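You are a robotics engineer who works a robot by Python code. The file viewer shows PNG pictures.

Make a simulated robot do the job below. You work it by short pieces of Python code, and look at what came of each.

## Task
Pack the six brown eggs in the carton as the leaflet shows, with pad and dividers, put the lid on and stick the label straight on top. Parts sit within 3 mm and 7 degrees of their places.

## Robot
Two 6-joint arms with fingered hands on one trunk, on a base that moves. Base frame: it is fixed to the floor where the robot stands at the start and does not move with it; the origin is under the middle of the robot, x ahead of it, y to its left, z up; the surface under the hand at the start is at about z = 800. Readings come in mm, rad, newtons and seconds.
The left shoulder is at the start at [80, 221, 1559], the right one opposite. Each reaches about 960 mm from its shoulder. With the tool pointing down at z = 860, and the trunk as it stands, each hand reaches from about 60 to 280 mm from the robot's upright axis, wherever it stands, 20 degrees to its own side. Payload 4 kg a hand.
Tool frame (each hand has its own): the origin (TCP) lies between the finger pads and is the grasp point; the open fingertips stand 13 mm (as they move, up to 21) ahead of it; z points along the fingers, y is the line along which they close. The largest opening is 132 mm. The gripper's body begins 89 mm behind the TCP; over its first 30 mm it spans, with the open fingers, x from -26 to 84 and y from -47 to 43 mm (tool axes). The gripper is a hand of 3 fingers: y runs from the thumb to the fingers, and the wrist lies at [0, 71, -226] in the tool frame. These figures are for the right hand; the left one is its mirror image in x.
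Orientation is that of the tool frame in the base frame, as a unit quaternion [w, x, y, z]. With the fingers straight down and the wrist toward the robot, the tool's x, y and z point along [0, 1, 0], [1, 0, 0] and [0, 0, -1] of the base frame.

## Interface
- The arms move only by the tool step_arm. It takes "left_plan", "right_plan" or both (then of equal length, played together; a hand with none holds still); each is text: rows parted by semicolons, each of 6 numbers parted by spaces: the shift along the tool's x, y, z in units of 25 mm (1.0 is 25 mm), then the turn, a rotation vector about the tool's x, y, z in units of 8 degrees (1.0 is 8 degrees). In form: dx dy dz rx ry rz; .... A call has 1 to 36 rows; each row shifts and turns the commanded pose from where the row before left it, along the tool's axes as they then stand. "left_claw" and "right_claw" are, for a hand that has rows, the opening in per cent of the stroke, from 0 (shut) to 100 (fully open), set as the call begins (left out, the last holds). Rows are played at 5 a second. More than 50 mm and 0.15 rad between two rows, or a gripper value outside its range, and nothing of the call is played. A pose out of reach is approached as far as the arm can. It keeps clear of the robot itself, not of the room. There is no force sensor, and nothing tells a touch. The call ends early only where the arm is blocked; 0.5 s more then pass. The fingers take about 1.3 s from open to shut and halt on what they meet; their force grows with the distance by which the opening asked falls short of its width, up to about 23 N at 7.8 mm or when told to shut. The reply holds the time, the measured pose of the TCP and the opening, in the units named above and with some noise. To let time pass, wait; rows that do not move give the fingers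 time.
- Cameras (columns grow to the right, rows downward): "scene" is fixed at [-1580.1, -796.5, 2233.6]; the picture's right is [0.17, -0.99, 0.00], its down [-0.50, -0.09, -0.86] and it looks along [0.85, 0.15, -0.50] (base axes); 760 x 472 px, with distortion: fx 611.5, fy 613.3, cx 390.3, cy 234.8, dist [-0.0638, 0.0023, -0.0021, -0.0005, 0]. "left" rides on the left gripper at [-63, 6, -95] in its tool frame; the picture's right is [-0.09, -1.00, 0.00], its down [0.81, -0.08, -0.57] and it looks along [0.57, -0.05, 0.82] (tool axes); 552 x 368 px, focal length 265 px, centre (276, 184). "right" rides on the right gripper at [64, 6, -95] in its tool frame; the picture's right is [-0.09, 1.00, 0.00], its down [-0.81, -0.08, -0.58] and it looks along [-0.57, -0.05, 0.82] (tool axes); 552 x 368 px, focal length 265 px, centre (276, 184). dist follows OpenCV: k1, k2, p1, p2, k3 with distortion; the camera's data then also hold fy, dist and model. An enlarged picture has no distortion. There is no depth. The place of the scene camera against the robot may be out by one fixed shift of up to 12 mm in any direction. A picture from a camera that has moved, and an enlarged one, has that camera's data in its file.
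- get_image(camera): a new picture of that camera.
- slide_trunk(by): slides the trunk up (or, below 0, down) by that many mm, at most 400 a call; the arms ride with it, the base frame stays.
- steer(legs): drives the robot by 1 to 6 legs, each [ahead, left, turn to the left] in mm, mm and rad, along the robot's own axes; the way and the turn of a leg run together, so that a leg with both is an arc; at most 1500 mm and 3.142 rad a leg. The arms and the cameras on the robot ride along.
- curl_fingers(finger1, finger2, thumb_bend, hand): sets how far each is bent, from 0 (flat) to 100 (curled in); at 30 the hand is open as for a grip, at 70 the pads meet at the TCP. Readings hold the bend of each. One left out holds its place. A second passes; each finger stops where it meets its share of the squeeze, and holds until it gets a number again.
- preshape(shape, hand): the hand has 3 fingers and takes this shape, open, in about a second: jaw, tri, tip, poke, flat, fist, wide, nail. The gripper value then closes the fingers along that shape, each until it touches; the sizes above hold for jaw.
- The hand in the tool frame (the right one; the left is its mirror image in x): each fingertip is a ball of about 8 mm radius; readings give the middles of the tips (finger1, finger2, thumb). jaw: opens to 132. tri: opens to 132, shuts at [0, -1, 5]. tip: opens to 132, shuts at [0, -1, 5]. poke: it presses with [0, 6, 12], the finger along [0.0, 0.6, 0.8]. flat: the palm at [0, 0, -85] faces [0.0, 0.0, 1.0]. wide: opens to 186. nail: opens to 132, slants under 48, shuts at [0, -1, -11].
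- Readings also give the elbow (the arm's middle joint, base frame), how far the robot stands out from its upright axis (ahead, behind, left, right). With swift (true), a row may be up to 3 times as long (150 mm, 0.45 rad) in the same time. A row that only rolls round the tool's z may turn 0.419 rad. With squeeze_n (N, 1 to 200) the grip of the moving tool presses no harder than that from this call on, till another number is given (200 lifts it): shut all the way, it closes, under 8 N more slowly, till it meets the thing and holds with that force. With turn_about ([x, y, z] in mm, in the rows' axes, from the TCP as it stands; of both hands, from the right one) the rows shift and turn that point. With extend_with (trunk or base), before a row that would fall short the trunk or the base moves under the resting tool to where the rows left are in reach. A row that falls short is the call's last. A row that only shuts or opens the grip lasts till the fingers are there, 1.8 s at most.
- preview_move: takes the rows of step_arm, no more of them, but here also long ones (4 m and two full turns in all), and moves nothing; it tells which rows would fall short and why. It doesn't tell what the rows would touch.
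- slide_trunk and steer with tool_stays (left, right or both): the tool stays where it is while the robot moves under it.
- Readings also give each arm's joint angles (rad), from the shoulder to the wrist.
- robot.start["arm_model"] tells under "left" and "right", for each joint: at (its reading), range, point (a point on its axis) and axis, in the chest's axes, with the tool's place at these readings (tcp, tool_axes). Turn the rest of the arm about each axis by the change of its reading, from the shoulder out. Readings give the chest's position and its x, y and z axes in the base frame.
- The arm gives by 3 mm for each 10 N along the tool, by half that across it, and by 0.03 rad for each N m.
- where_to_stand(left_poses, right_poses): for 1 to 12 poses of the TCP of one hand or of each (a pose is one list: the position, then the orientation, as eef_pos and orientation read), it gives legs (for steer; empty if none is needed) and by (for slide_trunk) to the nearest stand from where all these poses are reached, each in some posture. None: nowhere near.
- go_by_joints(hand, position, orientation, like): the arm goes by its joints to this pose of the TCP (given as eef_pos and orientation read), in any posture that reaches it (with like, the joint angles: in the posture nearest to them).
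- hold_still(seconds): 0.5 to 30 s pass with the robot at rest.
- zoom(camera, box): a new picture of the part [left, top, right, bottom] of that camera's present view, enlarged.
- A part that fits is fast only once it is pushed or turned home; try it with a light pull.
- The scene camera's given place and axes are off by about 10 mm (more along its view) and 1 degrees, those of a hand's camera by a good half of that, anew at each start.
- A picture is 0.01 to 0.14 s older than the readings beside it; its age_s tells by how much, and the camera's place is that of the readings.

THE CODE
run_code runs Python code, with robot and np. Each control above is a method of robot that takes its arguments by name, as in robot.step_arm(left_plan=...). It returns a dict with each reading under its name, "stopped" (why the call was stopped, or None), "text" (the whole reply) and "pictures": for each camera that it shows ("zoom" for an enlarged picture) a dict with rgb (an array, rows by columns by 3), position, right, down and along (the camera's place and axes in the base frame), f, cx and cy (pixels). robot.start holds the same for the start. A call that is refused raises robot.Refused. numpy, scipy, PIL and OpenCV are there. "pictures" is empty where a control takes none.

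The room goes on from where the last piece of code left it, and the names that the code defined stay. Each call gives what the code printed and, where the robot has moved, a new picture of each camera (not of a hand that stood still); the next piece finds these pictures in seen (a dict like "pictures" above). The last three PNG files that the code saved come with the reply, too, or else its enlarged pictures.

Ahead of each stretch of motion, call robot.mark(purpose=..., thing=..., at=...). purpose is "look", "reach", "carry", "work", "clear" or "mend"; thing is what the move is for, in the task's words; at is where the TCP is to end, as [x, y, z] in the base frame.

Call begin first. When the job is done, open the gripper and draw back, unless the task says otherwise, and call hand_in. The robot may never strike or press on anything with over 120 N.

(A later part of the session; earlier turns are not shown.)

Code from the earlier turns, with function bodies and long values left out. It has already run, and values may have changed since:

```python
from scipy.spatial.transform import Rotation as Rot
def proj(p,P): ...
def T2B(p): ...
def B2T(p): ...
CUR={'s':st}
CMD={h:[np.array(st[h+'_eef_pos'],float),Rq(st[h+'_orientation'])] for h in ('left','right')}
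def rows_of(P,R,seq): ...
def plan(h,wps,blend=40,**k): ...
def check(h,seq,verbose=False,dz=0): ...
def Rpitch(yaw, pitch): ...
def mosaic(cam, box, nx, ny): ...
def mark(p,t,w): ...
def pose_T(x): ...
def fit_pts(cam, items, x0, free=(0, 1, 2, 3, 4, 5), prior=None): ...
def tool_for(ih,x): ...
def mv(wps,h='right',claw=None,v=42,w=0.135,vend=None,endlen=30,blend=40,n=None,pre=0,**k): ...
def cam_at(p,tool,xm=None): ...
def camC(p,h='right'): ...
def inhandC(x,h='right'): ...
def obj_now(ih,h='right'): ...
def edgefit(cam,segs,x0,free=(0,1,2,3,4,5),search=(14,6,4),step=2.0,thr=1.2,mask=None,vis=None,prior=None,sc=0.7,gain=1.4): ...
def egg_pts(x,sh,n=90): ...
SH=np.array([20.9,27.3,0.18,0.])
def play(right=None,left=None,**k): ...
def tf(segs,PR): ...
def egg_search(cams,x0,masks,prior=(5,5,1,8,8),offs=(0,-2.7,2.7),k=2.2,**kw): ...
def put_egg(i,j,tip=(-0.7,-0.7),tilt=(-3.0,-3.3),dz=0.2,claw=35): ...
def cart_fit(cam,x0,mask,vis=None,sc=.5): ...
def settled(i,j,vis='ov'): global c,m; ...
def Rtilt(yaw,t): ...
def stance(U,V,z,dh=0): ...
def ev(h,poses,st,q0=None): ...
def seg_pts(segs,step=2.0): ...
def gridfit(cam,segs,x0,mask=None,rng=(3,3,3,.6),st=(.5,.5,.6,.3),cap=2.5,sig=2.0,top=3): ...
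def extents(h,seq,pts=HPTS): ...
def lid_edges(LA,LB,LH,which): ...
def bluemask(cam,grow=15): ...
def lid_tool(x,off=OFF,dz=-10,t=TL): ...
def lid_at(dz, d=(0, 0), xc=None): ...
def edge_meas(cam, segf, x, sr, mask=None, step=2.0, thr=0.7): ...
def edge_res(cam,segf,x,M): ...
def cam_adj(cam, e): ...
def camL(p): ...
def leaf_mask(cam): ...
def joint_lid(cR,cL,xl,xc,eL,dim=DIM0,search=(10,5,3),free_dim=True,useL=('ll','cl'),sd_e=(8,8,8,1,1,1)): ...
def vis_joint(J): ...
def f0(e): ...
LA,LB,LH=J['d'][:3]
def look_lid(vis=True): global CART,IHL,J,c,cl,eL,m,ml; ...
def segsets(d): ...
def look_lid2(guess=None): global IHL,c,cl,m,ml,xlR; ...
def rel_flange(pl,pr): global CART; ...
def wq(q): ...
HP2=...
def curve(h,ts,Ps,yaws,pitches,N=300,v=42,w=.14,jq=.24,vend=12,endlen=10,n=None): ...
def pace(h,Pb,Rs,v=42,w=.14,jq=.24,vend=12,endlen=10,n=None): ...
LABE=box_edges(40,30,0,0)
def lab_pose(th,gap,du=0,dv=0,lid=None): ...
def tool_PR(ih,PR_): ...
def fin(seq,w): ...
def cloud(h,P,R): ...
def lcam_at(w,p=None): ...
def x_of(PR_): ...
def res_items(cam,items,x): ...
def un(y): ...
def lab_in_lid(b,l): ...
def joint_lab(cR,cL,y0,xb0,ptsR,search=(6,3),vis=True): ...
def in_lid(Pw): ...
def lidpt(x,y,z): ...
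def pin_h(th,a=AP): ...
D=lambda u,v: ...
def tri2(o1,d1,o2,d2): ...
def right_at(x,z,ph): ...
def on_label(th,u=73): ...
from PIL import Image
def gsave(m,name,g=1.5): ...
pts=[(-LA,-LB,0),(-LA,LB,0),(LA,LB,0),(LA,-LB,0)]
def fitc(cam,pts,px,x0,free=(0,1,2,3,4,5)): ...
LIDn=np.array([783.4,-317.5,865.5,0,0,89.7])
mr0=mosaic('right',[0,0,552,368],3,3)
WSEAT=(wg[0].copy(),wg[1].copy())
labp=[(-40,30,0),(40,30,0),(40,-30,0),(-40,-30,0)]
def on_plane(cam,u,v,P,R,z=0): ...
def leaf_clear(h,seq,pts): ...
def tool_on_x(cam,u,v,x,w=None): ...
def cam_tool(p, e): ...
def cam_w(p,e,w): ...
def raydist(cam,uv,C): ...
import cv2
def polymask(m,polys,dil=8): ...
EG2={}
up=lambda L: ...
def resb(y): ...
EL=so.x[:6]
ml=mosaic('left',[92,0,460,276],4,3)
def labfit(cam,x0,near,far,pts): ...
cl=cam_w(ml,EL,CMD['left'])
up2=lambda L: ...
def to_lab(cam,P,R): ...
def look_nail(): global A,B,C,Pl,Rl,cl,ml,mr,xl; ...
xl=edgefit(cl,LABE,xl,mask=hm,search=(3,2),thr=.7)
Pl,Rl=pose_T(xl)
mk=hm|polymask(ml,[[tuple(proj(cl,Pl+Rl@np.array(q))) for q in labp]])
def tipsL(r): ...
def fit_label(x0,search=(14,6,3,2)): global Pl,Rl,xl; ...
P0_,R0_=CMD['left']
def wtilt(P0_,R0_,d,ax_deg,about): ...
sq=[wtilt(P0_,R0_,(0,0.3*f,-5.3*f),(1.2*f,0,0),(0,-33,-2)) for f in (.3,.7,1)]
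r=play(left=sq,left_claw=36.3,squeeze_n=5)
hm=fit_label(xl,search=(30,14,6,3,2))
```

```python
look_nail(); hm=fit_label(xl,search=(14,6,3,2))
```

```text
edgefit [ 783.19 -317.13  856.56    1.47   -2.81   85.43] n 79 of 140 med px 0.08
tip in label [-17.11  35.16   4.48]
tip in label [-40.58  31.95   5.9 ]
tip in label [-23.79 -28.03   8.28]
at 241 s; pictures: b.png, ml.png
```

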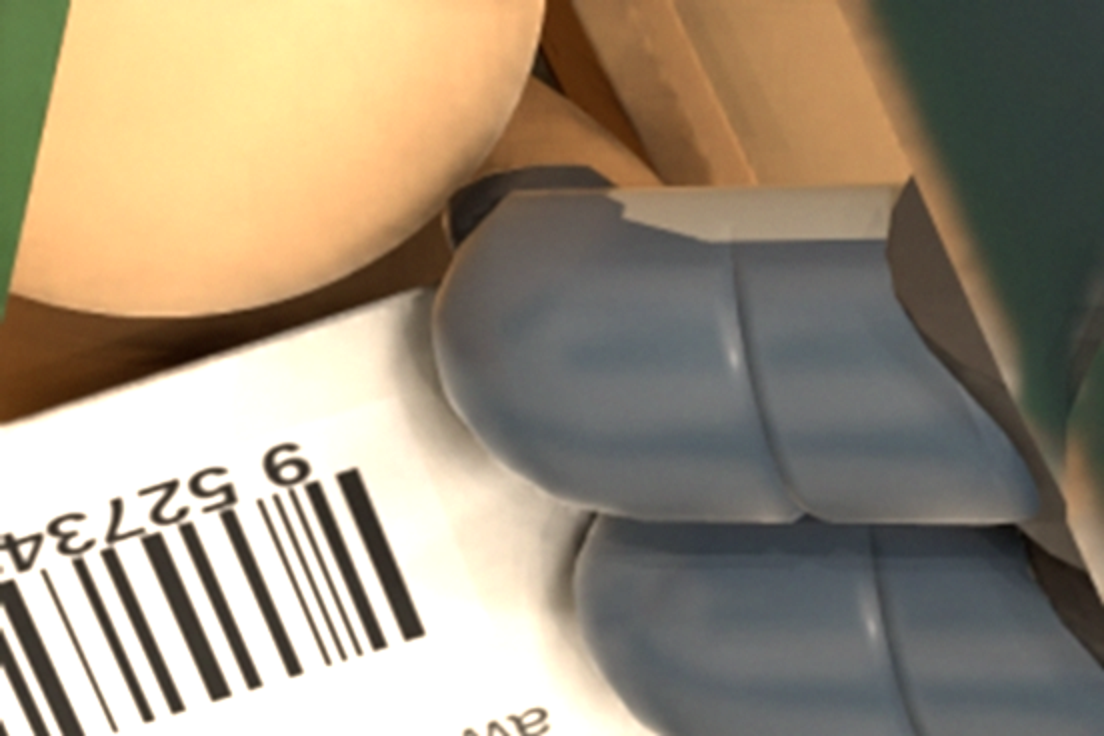

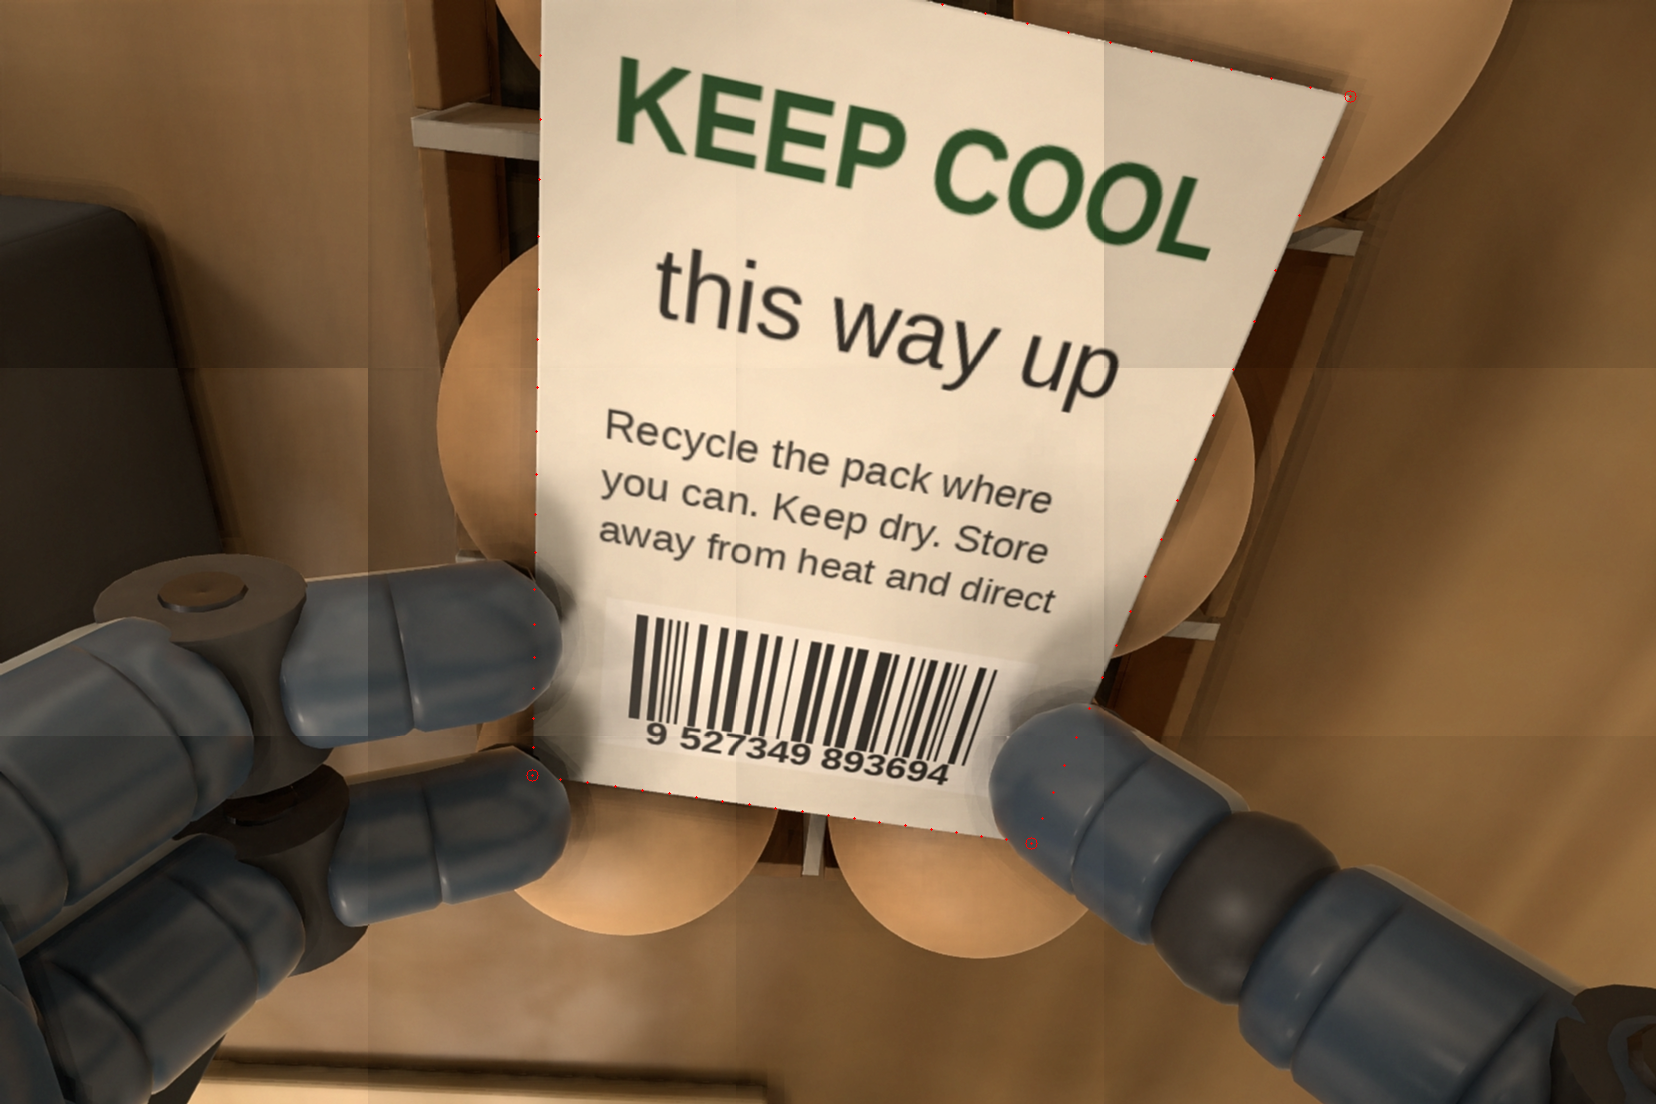

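```python
w0=(CMD['left'][0].copy(),CMD['left'][1].copy())
r=play(left=[w0]*4,left_claw=25,squeeze_n=4); print(r['left_fingertips'],r['left_gripper_width'])
look_nail(); hm=fit_label(xl,search=(30,14,6,3,2))
```

```text
left T [ 777.28 -342.73  850.6 ] err [-1.57  0.97 -1.41] rot err deg [-0.07  0.22  0.07] w 44.7 q [-0.599, 0.339, 0.0, 1.218, -0.461, -0.984, -2.398]
t 242.4 stopped None chest z 1461.8
[[-12.0, 30.2, -10.7], [12.4, 31.2, -10.9], [0.4, -29.3, -12.8]] 44.7
edgefit [ 783.33 -317.05  857.05    1.19   -2.7    85.47] n 81 of 140 med px 0.09
tip in label [-17.26  33.6    6.31]
tip in label [-41.63  32.55   7.55]
tip in label [-24.49 -26.72   9.06]
at 242 s; pictures: scene, b.png, ml.png
```

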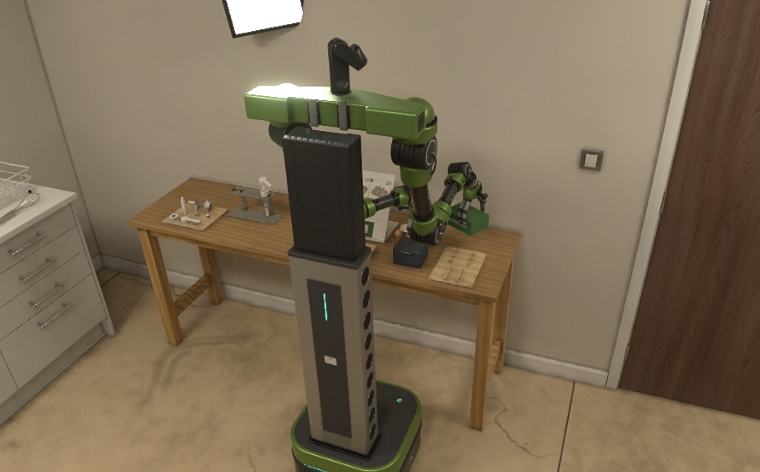

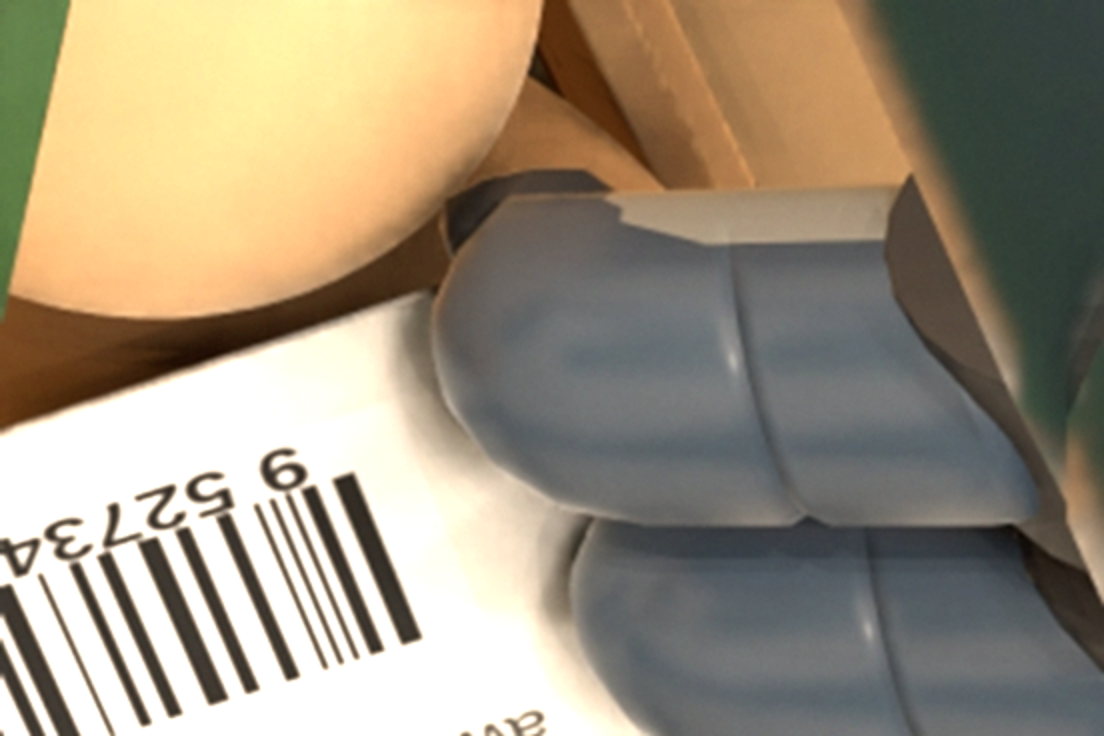

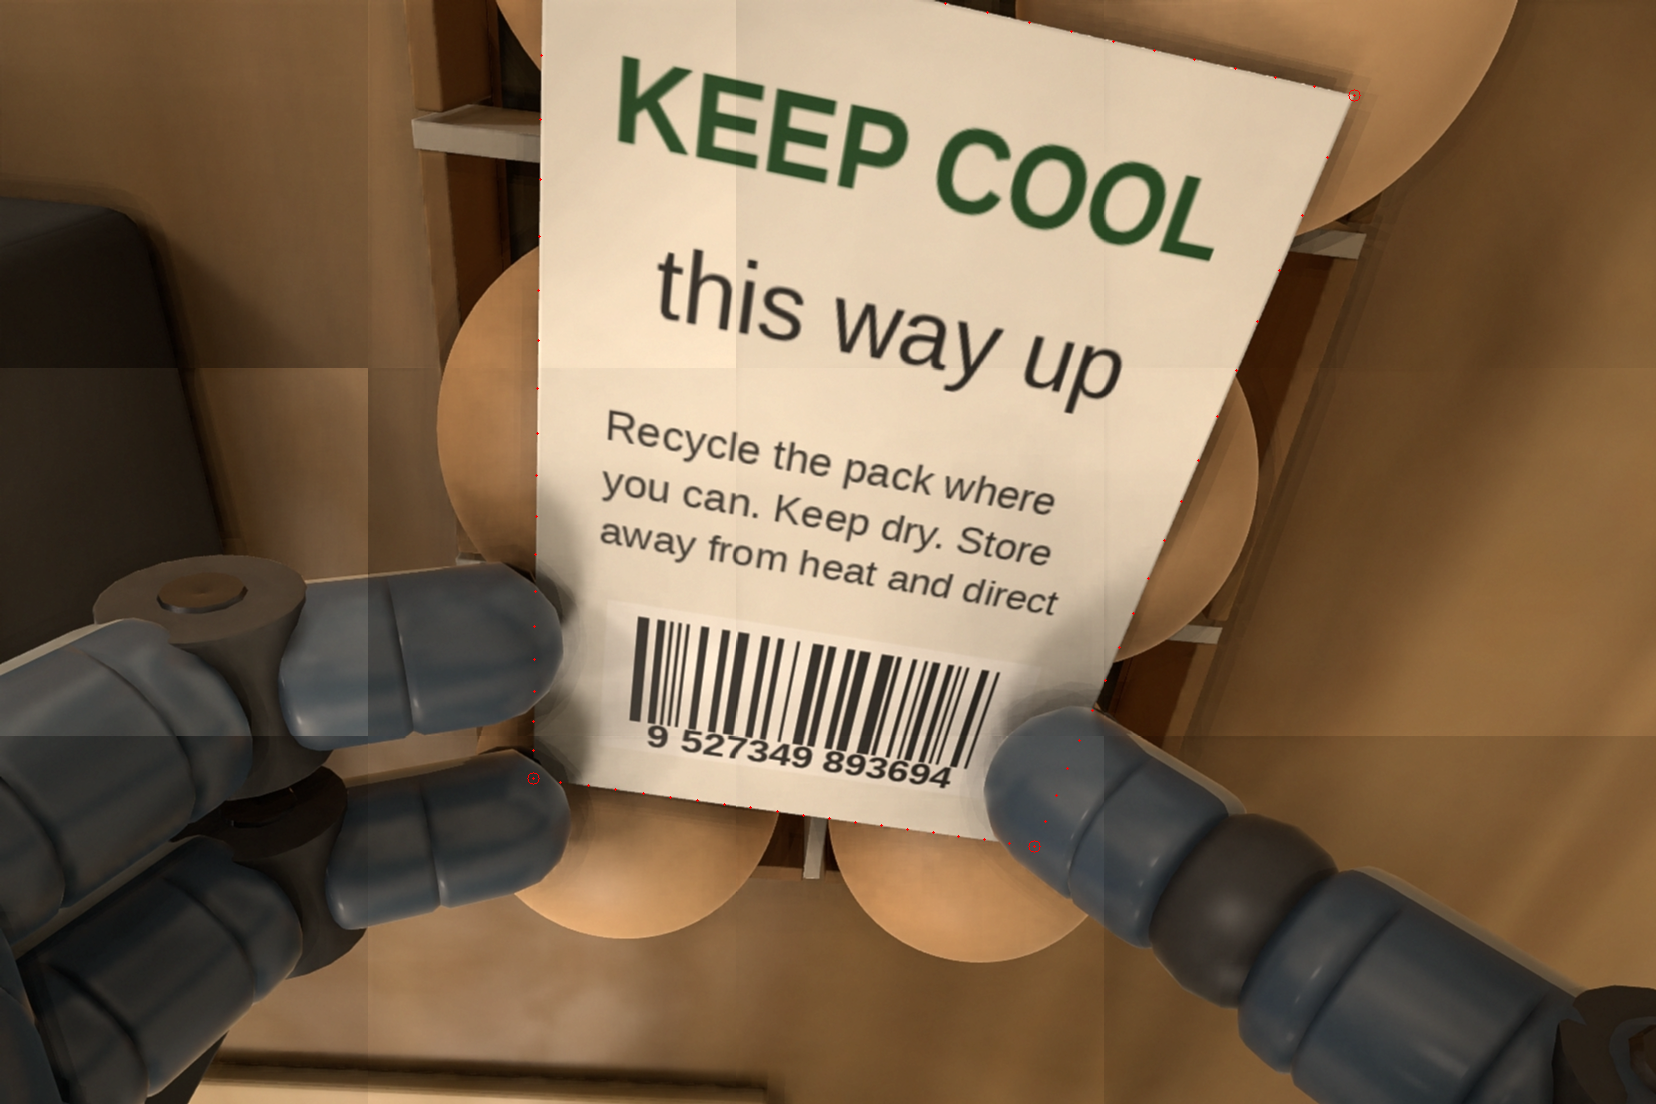

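```python
P0_,R0_=CMD['left']; ihl0=inhandC(xl,'left')
sq=[(P0_+[0,0,dz],R0_) for dz in (2,6,12,20)]
r=play(left=sq); print(r['left_fingertips'],r['left_gripper_width'])
look_nail()
try: hm=fit_label(obj_now(ihl0,'left'),search=(30,14,6,3,2))
except Exception as e: print(e)
```

```text
left T [ 775.57 -342.87  872.3 ] err [-3.28  0.83  0.29] rot err deg [-0.07  0.22  0.07] w 43.9 q [-0.6, 0.332, 0.0, 1.288, -0.445, -1.04, -2.428]
t 243.7 stopped None chest z 1461.7
[[-12.0, 30.2, -10.7], [12.4, 31.2, -10.9], [0.4, -29.3, -12.8]] 43.9
edgefit [ 783.12 -317.03  875.71   -1.28   -1.53   85.51] n 82 of 140 med px 0.07
tip in label [-17.47  33.27   7.48]
tip in label [-41.87  32.23   7.73]
tip in label [-24.86 -27.08   8.96]
at 244 s; pictures: scene, left, b.png, ml.png
```

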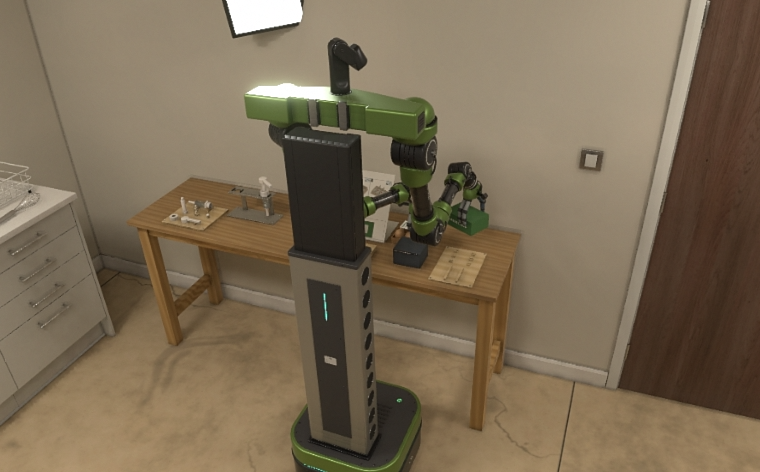

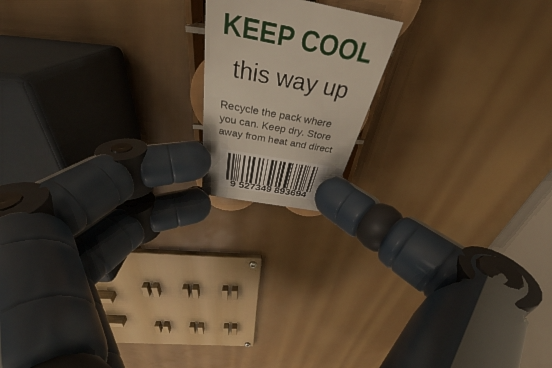

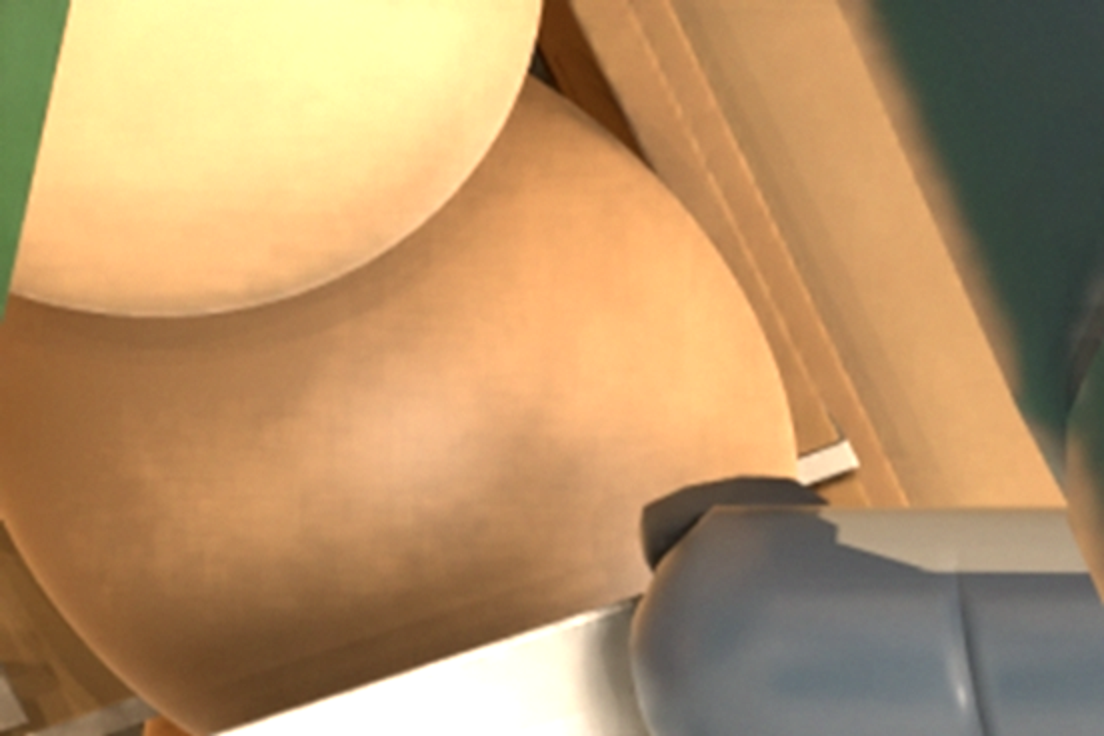

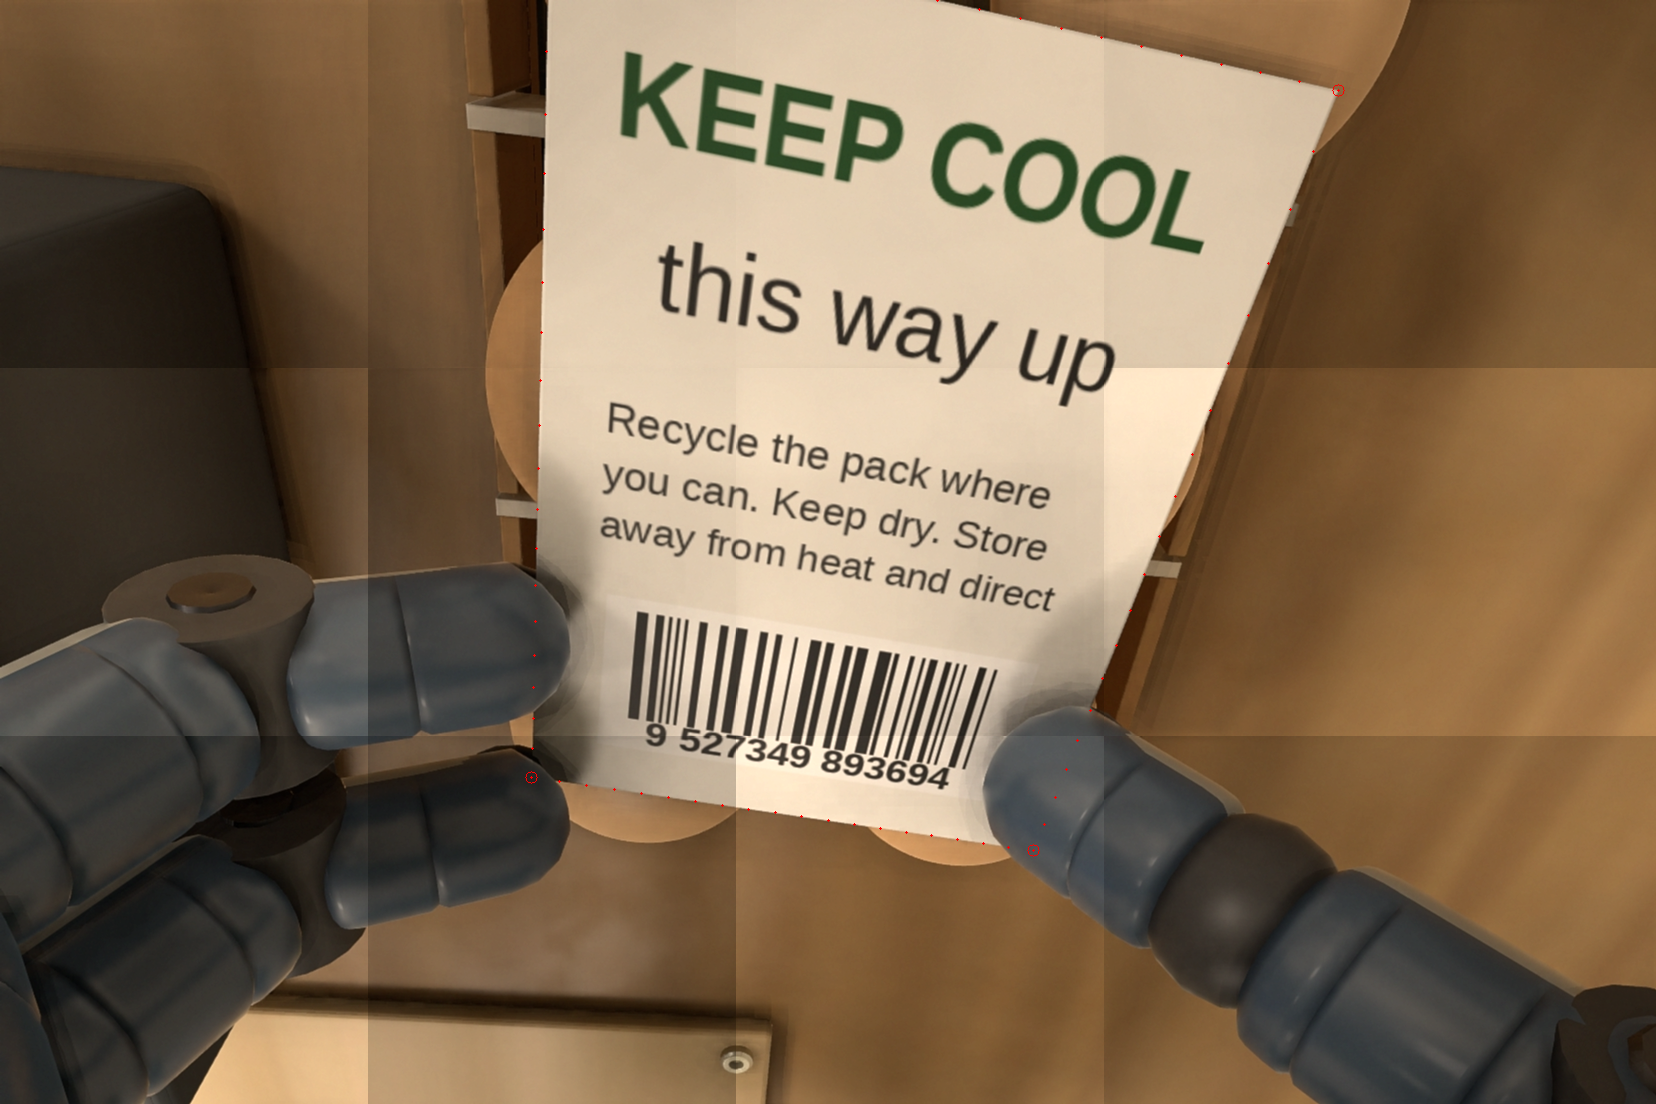

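```python
IHLAB=inhandC(xl,'left'); print(IHLAB)
wl=(T2B((635,-155,940)),Rpitch(-135,17))
sl=curve('left',[0,.3,1],[B2T(CMD['left'][0]),(745,-315,915),B2T(wl[0])],[-179.7,-170,-135],[0,4,17],v=30,vend=12)
wr=(WSEAT[0]+[0,0,120],WSEAT[1])
sr=plan('right',[wr],v=30,vend=12)
print(len(sl),len(sr))
n=len(sl)+4; sl=sl+[sl[-1]]*(n-len(sl)); sr=[tuple(CMD['right'])]*(n-len(sr))+sr
check('left',sl); check('right',sr); print(leaf_clear('left',sl,HP2))
el,er=extents('left',sl,HP2),extents('right',sr,HP2)
print(np.c_[el[:,:3],el[:,9:],er[:,:3],er[:,9:],np.linalg.norm(el[:,9:]-er[:,9:],axis=1)].round())
c_=cam_w(dict(f=265,cx=276,cy=184),EL,wl); print([np.round(proj(c_,T2B(q))) for q in [(785,-317,857),(732,-240,804),(732,-395,804),(838,-395,829),(838,-240,829)]])
print(robot.preview_move(left_plan='; '.join(rows_of(*CMD['left'],sl)),right_plan='; '.join(rows_of(*CMD['right'],sr)))['text'])
```

```text
(array([-26.65,  -4.49,  -3.61]), array([[-1.  , -0.08,  0.  ],
       [-0.08,  1.  ,  0.01],
       [-0.  ,  0.01, -1.  ]]))
12 12
left 16 rows; min margin 0.28 max step 0.12 end q [-0.27 -0.02  0.    1.96 -0.35 -1.73 -2.19]
right 16 rows; min margin 0.19 max step 0.06 end q [-0.37  0.25  0.    1.7  -0.32 -1.32 -2.81]
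[38. 41. 58. 50. 43. 50. 54. 67. 80. 88. 93. 95. 95. 95. 95. 95.]
[[ 774. -340.  881.  701. -342. 1107.  790. -590.  965.  737. -539. 1190.  217.]
 [ 762. -332.  898.  697. -337. 1126.  790. -590.  965.  737. -539. 1190.  216.]
 [ 746. -316.  914.  691. -325. 1145.  790. -590.  965.  737. -539. 1190.  223.]
 [ 728. -296.  922.  683. -309. 1155.  790. -590.  965.  737. -539. 1190.  240.]
 [ 711. -275.  928.  675. -288. 1162.  790. -579.  966.  735. -529. 1191.  250.]
 [ 696. -252.  933.  667. -266. 1168.  789. -556.  967.  732. -509. 1192.  253.]
 [ 680. -229.  936.  660. -241. 1172.  788. -527.  968.  729. -484. 1193.  253.]
 [ 665. -206.  938.  652. -215. 1175.  787. -499.  969.  725. -459. 1194.  255.]
 [ 651. -183.  940.  644. -189. 1176.  787. -470.  970.  722. -434. 1195.  258.]
 [ 642. -167.  940.  638. -170. 1177.  786. -442.  972.  720. -409. 1197.  253.]
 [ 637. -159.  940.  635. -161. 1177.  785. -413.  973.  717. -385. 1198.  239.]
 [ 635. -155.  940.  634. -156. 1177.  784. -391.  974.  715. -366. 1199.  226.]
 [ 635. -155.  940.  634. -156. 1177.  784. -379.  974.  714. -355. 1200.  215.]
 [ 635. -155.  940.  634. -156. 1177.  784. -367.  975.  713. -345. 1200.  206.]
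 [ 635. -155.  940.  634. -156. 1177.  783. -358.  975.  713. -337. 1200.  199.]
 [ 635. -155.  940.  634. -156. 1177.  783. -353.  976.  712. -333. 1201.  195.]]
[array([268., 290.]), array([303., 209.]), array([218., 245.]), array([258., 305.]), array([350., 286.])]
every row is in reach
left fingertips at the last pose, as now bent (base frame): [[563.0, -280.0, 958.0], [575.0, -301.0, 959.0], [618.0, -258.0, 943.0]]
right fingertips at the last pose, as now bent (base frame): [[637.0, -500.0, 972.0], [642.0, -477.0, 970.0], [756.0, -512.0, 972.0]]
at 244 s; pictures: scene
```

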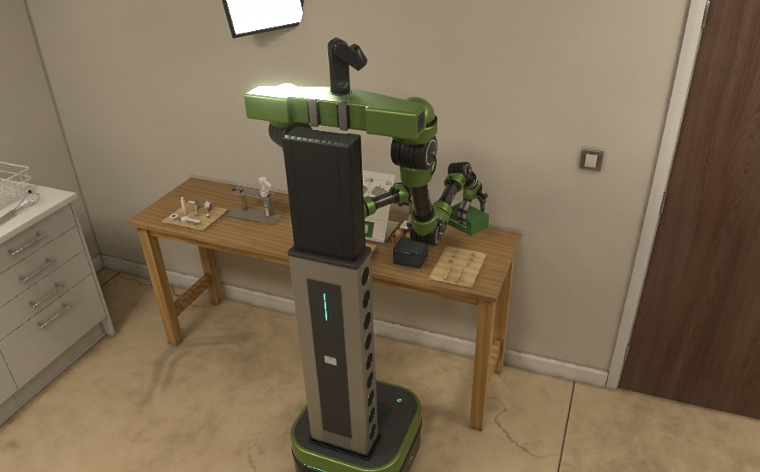

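```python
mark('mend','lid',WSEAT)
r=play(right=sr,left=sl); print(r['left_gripper_width'],r['right_gripper_width'])
ml=mosaic('left',[180,180,400,368],3,3); gsave(ml,'ml.png',1.9); print(ml['rgb'].shape)
```

```text
right T [ 783.2  -352.35  976.8 ] err [-0.02  1.15  1.3 ] rot err deg [-0.23  0.12  0.07] w 102.1 q [-0.377, 0.246, 0.0, 1.719, -0.323, -1.337, -2.813]
left T [ 633.29 -156.31  939.3 ] err [-1.71 -1.31 -0.7 ] rot err deg [-0.16  0.19 -0.  ] w 43.9 q [-0.272, -0.026, 0.0, 1.976, -0.349, -1.733, -2.187]
t 248.2 stopped None chest z 1461.6
43.9 102.1
(1081, 1391, 3)
at 248 s; pictures: scene, right, left, ml.png
```

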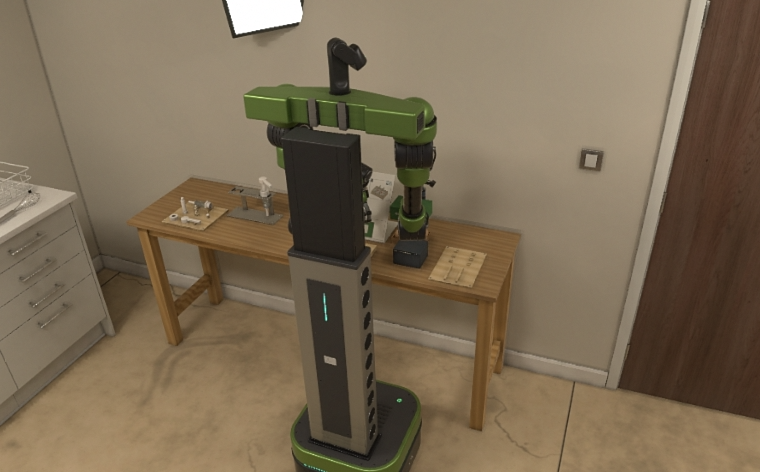

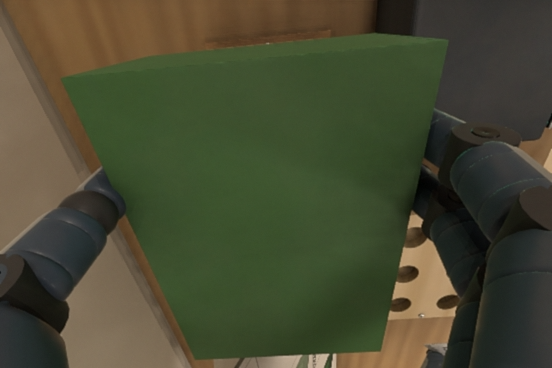

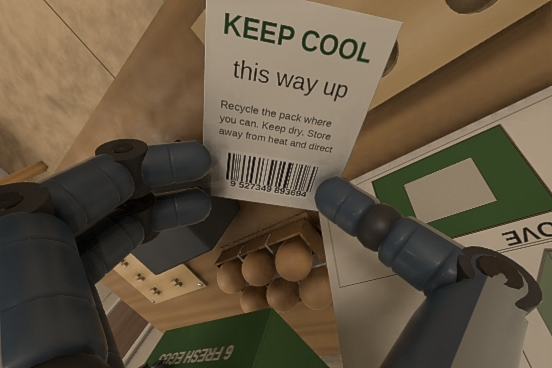

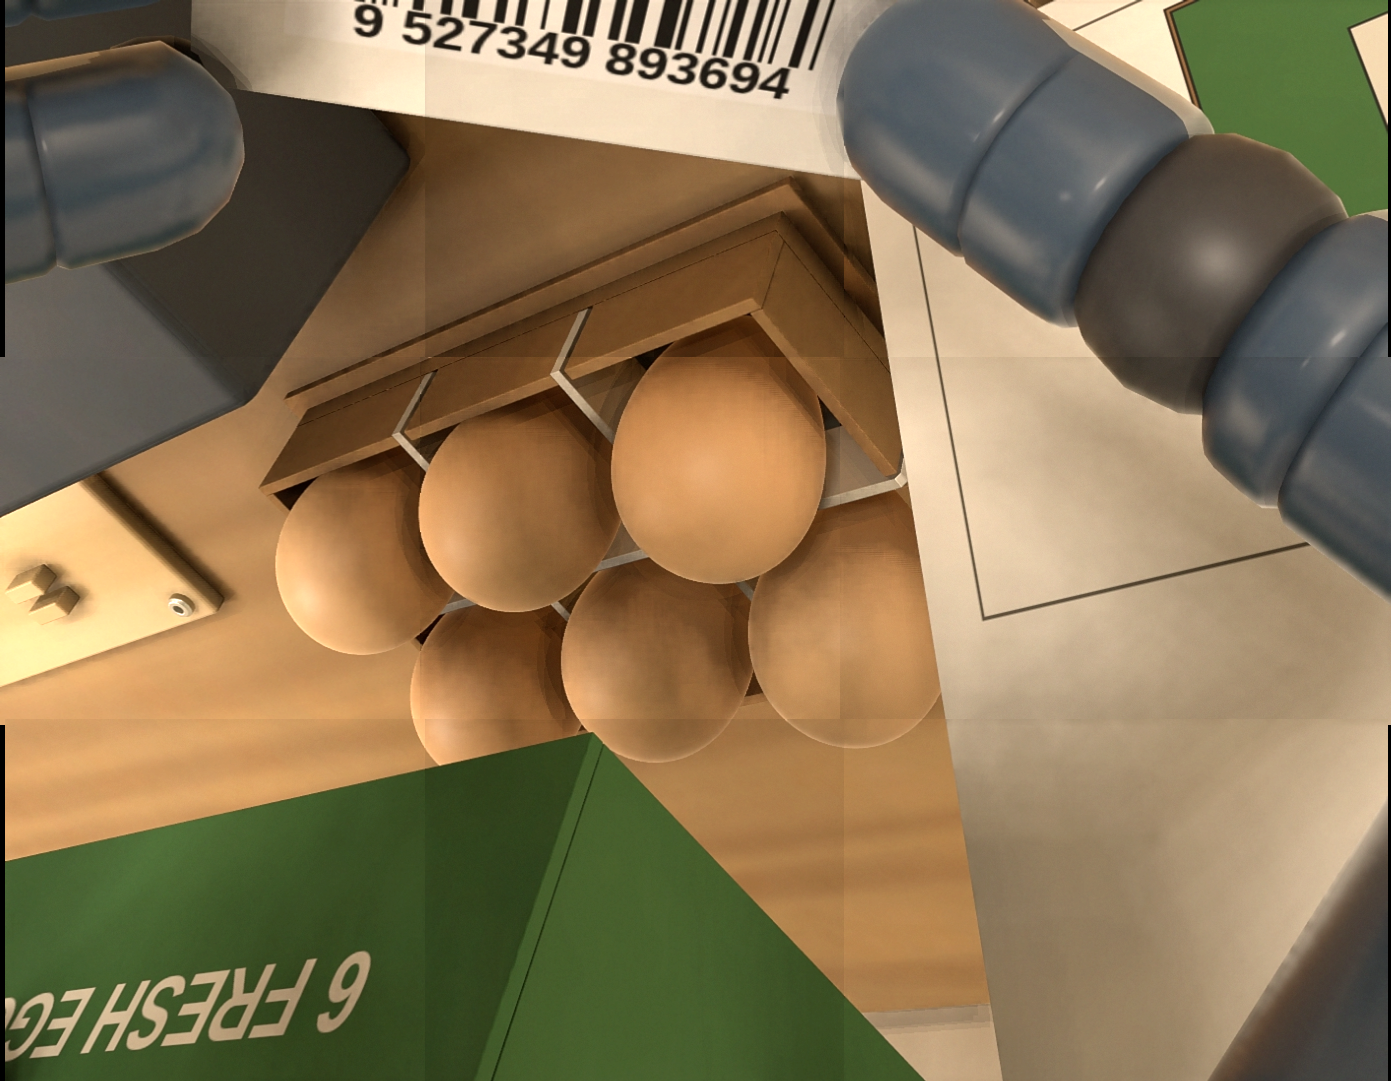

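```python
def lid_corners(m,guess):
    c_=camC(m)
    return edgefit(c_,lid_edges(LA,LB,LH,['near','far','right','left']),guess,mask=bluemask(c_),search=(12,6,3),thr=.7,prior=[9,9,9,3,3,9])
# reference: seated state at the grip
c0=cam_at(mr0,list(WSEAT))
x0,f=fitc(c0,pts,[(180.5,230.5),(1323,115.5),(1133,1052),(576,1077)],LIDn); print('seated lid',x0,f)
FLG=[(-79.29,-54.85,0),(-79.29,54.85,0)]
def flange_fit(cam,pl,pr,z): 
    return fit_pts(cam,[('p',FLG[0],np.array(pl)),('p',FLG[1],np.array(pr))],[783.5,-317.5,z,0,0,89.7],free=(0,1,2,5))
f0=flange_fit(c0,(436,160),(1117.5,92),805)
mr2=mosaic('right',[0,0,552,368],3,3); c2=camC(mr2)
a=mosaic('right',[190,15,390,75],3,1); gsave(a,'a.png',1.9); gsave(mr2,'mr.png',1.5); print(a['rgb'].shape)
```

```text
seated lid [ 783.45 -317.67  865.74    0.2    -0.48   89.92] [-0.18 -0.42 -0.12  0.29 -0.1   0.15  0.73  0.07]
pose [ 783.68 -317.84  803.57    0.      0.     89.77] rms px 0.0 max 0.0
(368, 1367, 3)
at 248 s; pictures: a.png, mr.png
```

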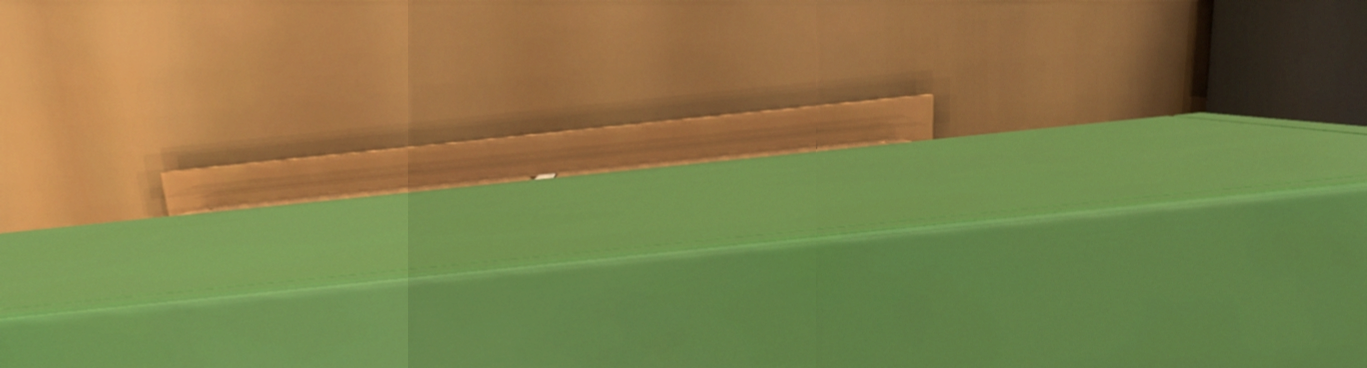

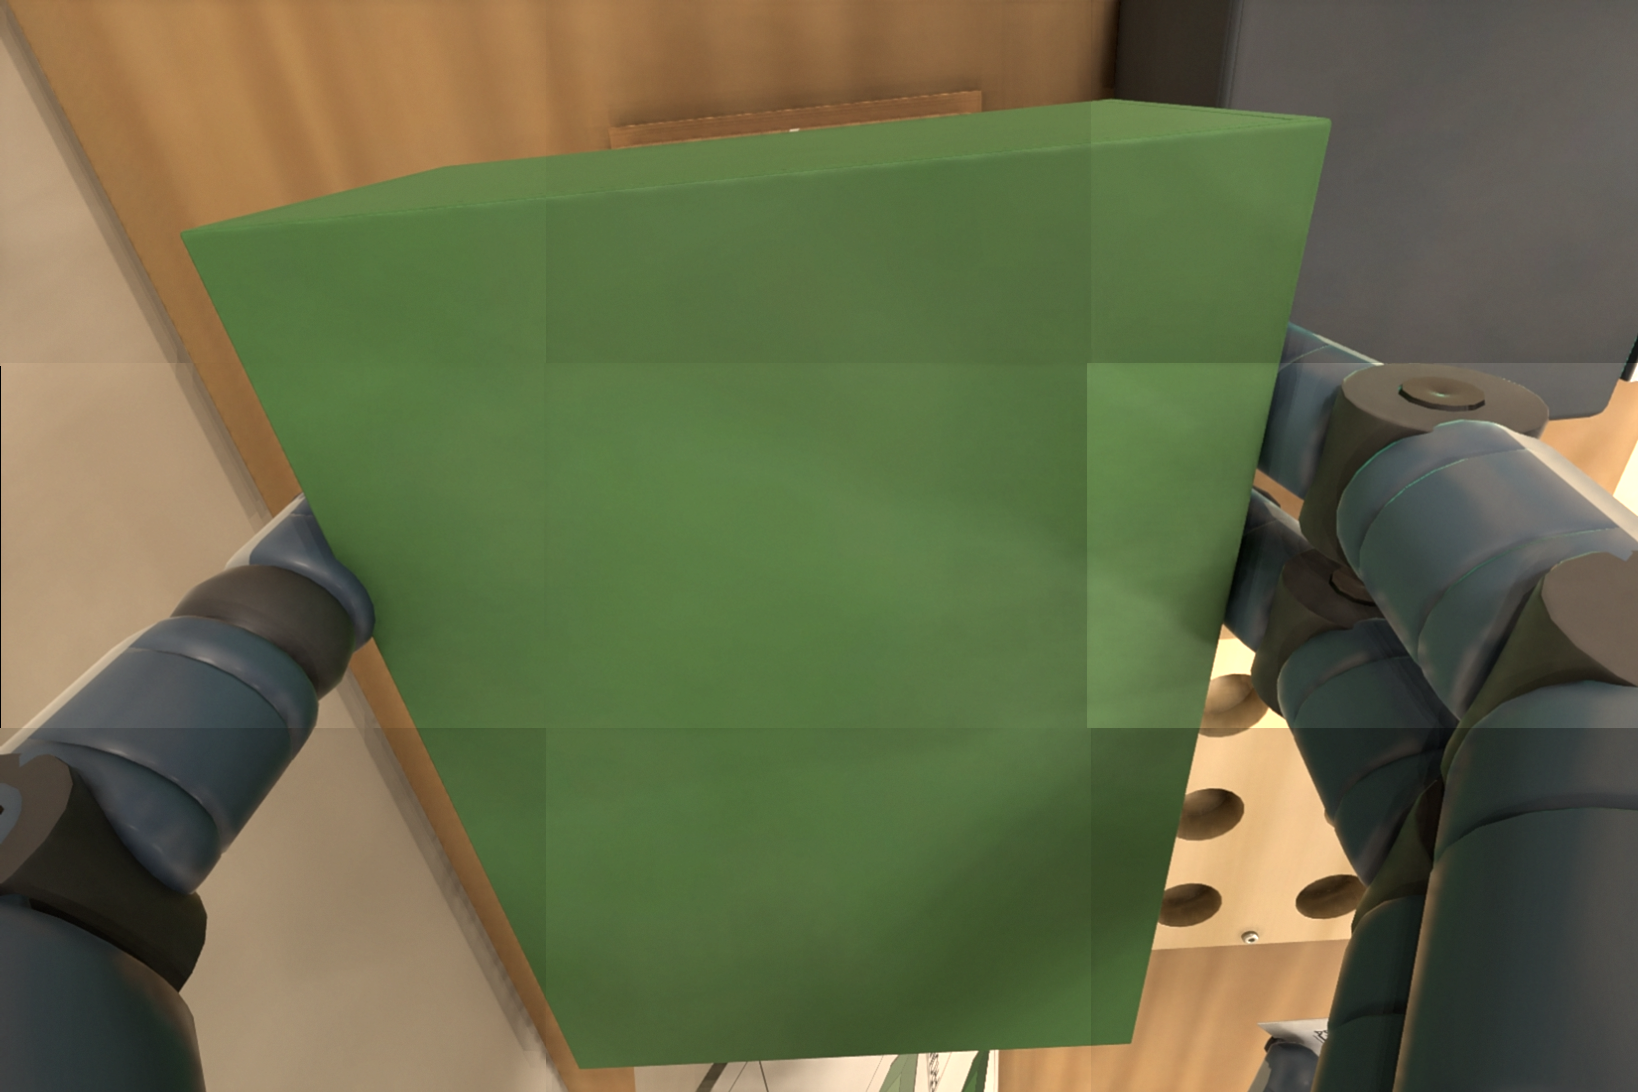

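```python
x2,f=fitc(c2,pts,[(180.5,234),(1330.5,120),(1132,1043),(579.5,1067.5)],x0+[0,0,120,0,0,0]); print('lid now',x2,f)
f2=flange_fit(camC(a),(161.5,172.5),(933.5,94),805)
IHL=inhandC(x2)
def lid_bottom(x): 
    P,R=pose_T(x); return B2T(P+R@np.array([0,0,-LH]))
print(lid_bottom(x0),lid_bottom(x2))
# target: lid level as the flange, centred over it
def lid_target(fl,dz,d=(0,0)): return np.array([fl[0]+d[0],fl[1]+d[1],fl[2]+1.3+LH+dz,0.2,-0.2,fl[5]])
wt=tool_for(IHL,lid_target(f0,33)); print(B2T(wt[0]),B2T(WSEAT[0]),np.degrees(Rot.from_matrix(wt[1]@WSEAT[1].T).as_rotvec()))
```

```text
lid now [ 783.15 -317.37  985.2    -0.48    0.26   89.88] [-0.07 -0.24 -0.01 -0.07 -1.05  0.35  1.26  0.29]
pose [ 784.17 -317.08  803.41    0.      0.     89.82] rms px 0.0 max 0.0
[ 783.64 -317.21  804.92] [ 783.3  -317.87  924.38]
[ 783.65 -353.84  888.53] [ 783.21 -353.5   855.5 ] [ 0.74 -0.01 -0.1 ]
at 248 s; pictures: none, as the robot has not moved
```

```python
fl=np.array([784.0,-317.3,803.5,0,0,89.8])
wt=tool_for(IHL,lid_target(fl,31)); w1=tool_for(IHL,lid_target(fl,70))
mark('mend','lid',tool_for(IHL,lid_target(fl,0)))
r=mv([w1,wt],v=18,vend=6,endlen=12)
a=mosaic('right',[130,15,400,75],4,1); gsave(a,'a.png',1.9); print(a['rgb'].shape)
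ml=mosaic('left',[180,180,400,368],3,3); gsave(ml,'ml.png',1.9)
```

```text
right 9 rows; min margin 0.19 max step 0.05 end q [-0.36  0.21  0.    1.49 -0.33 -1.08 -2.73]
right T [ 783.37 -353.74  887.  ] err [-0.61 -0.44  0.54] rot err deg [0.18 0.09 0.07] w 102.1 q [-0.368, 0.204, 0.0, 1.51, -0.333, -1.093, -2.728]
t 250.3 stopped None chest z 1461.6
(368, 1790, 3)
at 250 s; pictures: scene, right, a.png, ml.png
```

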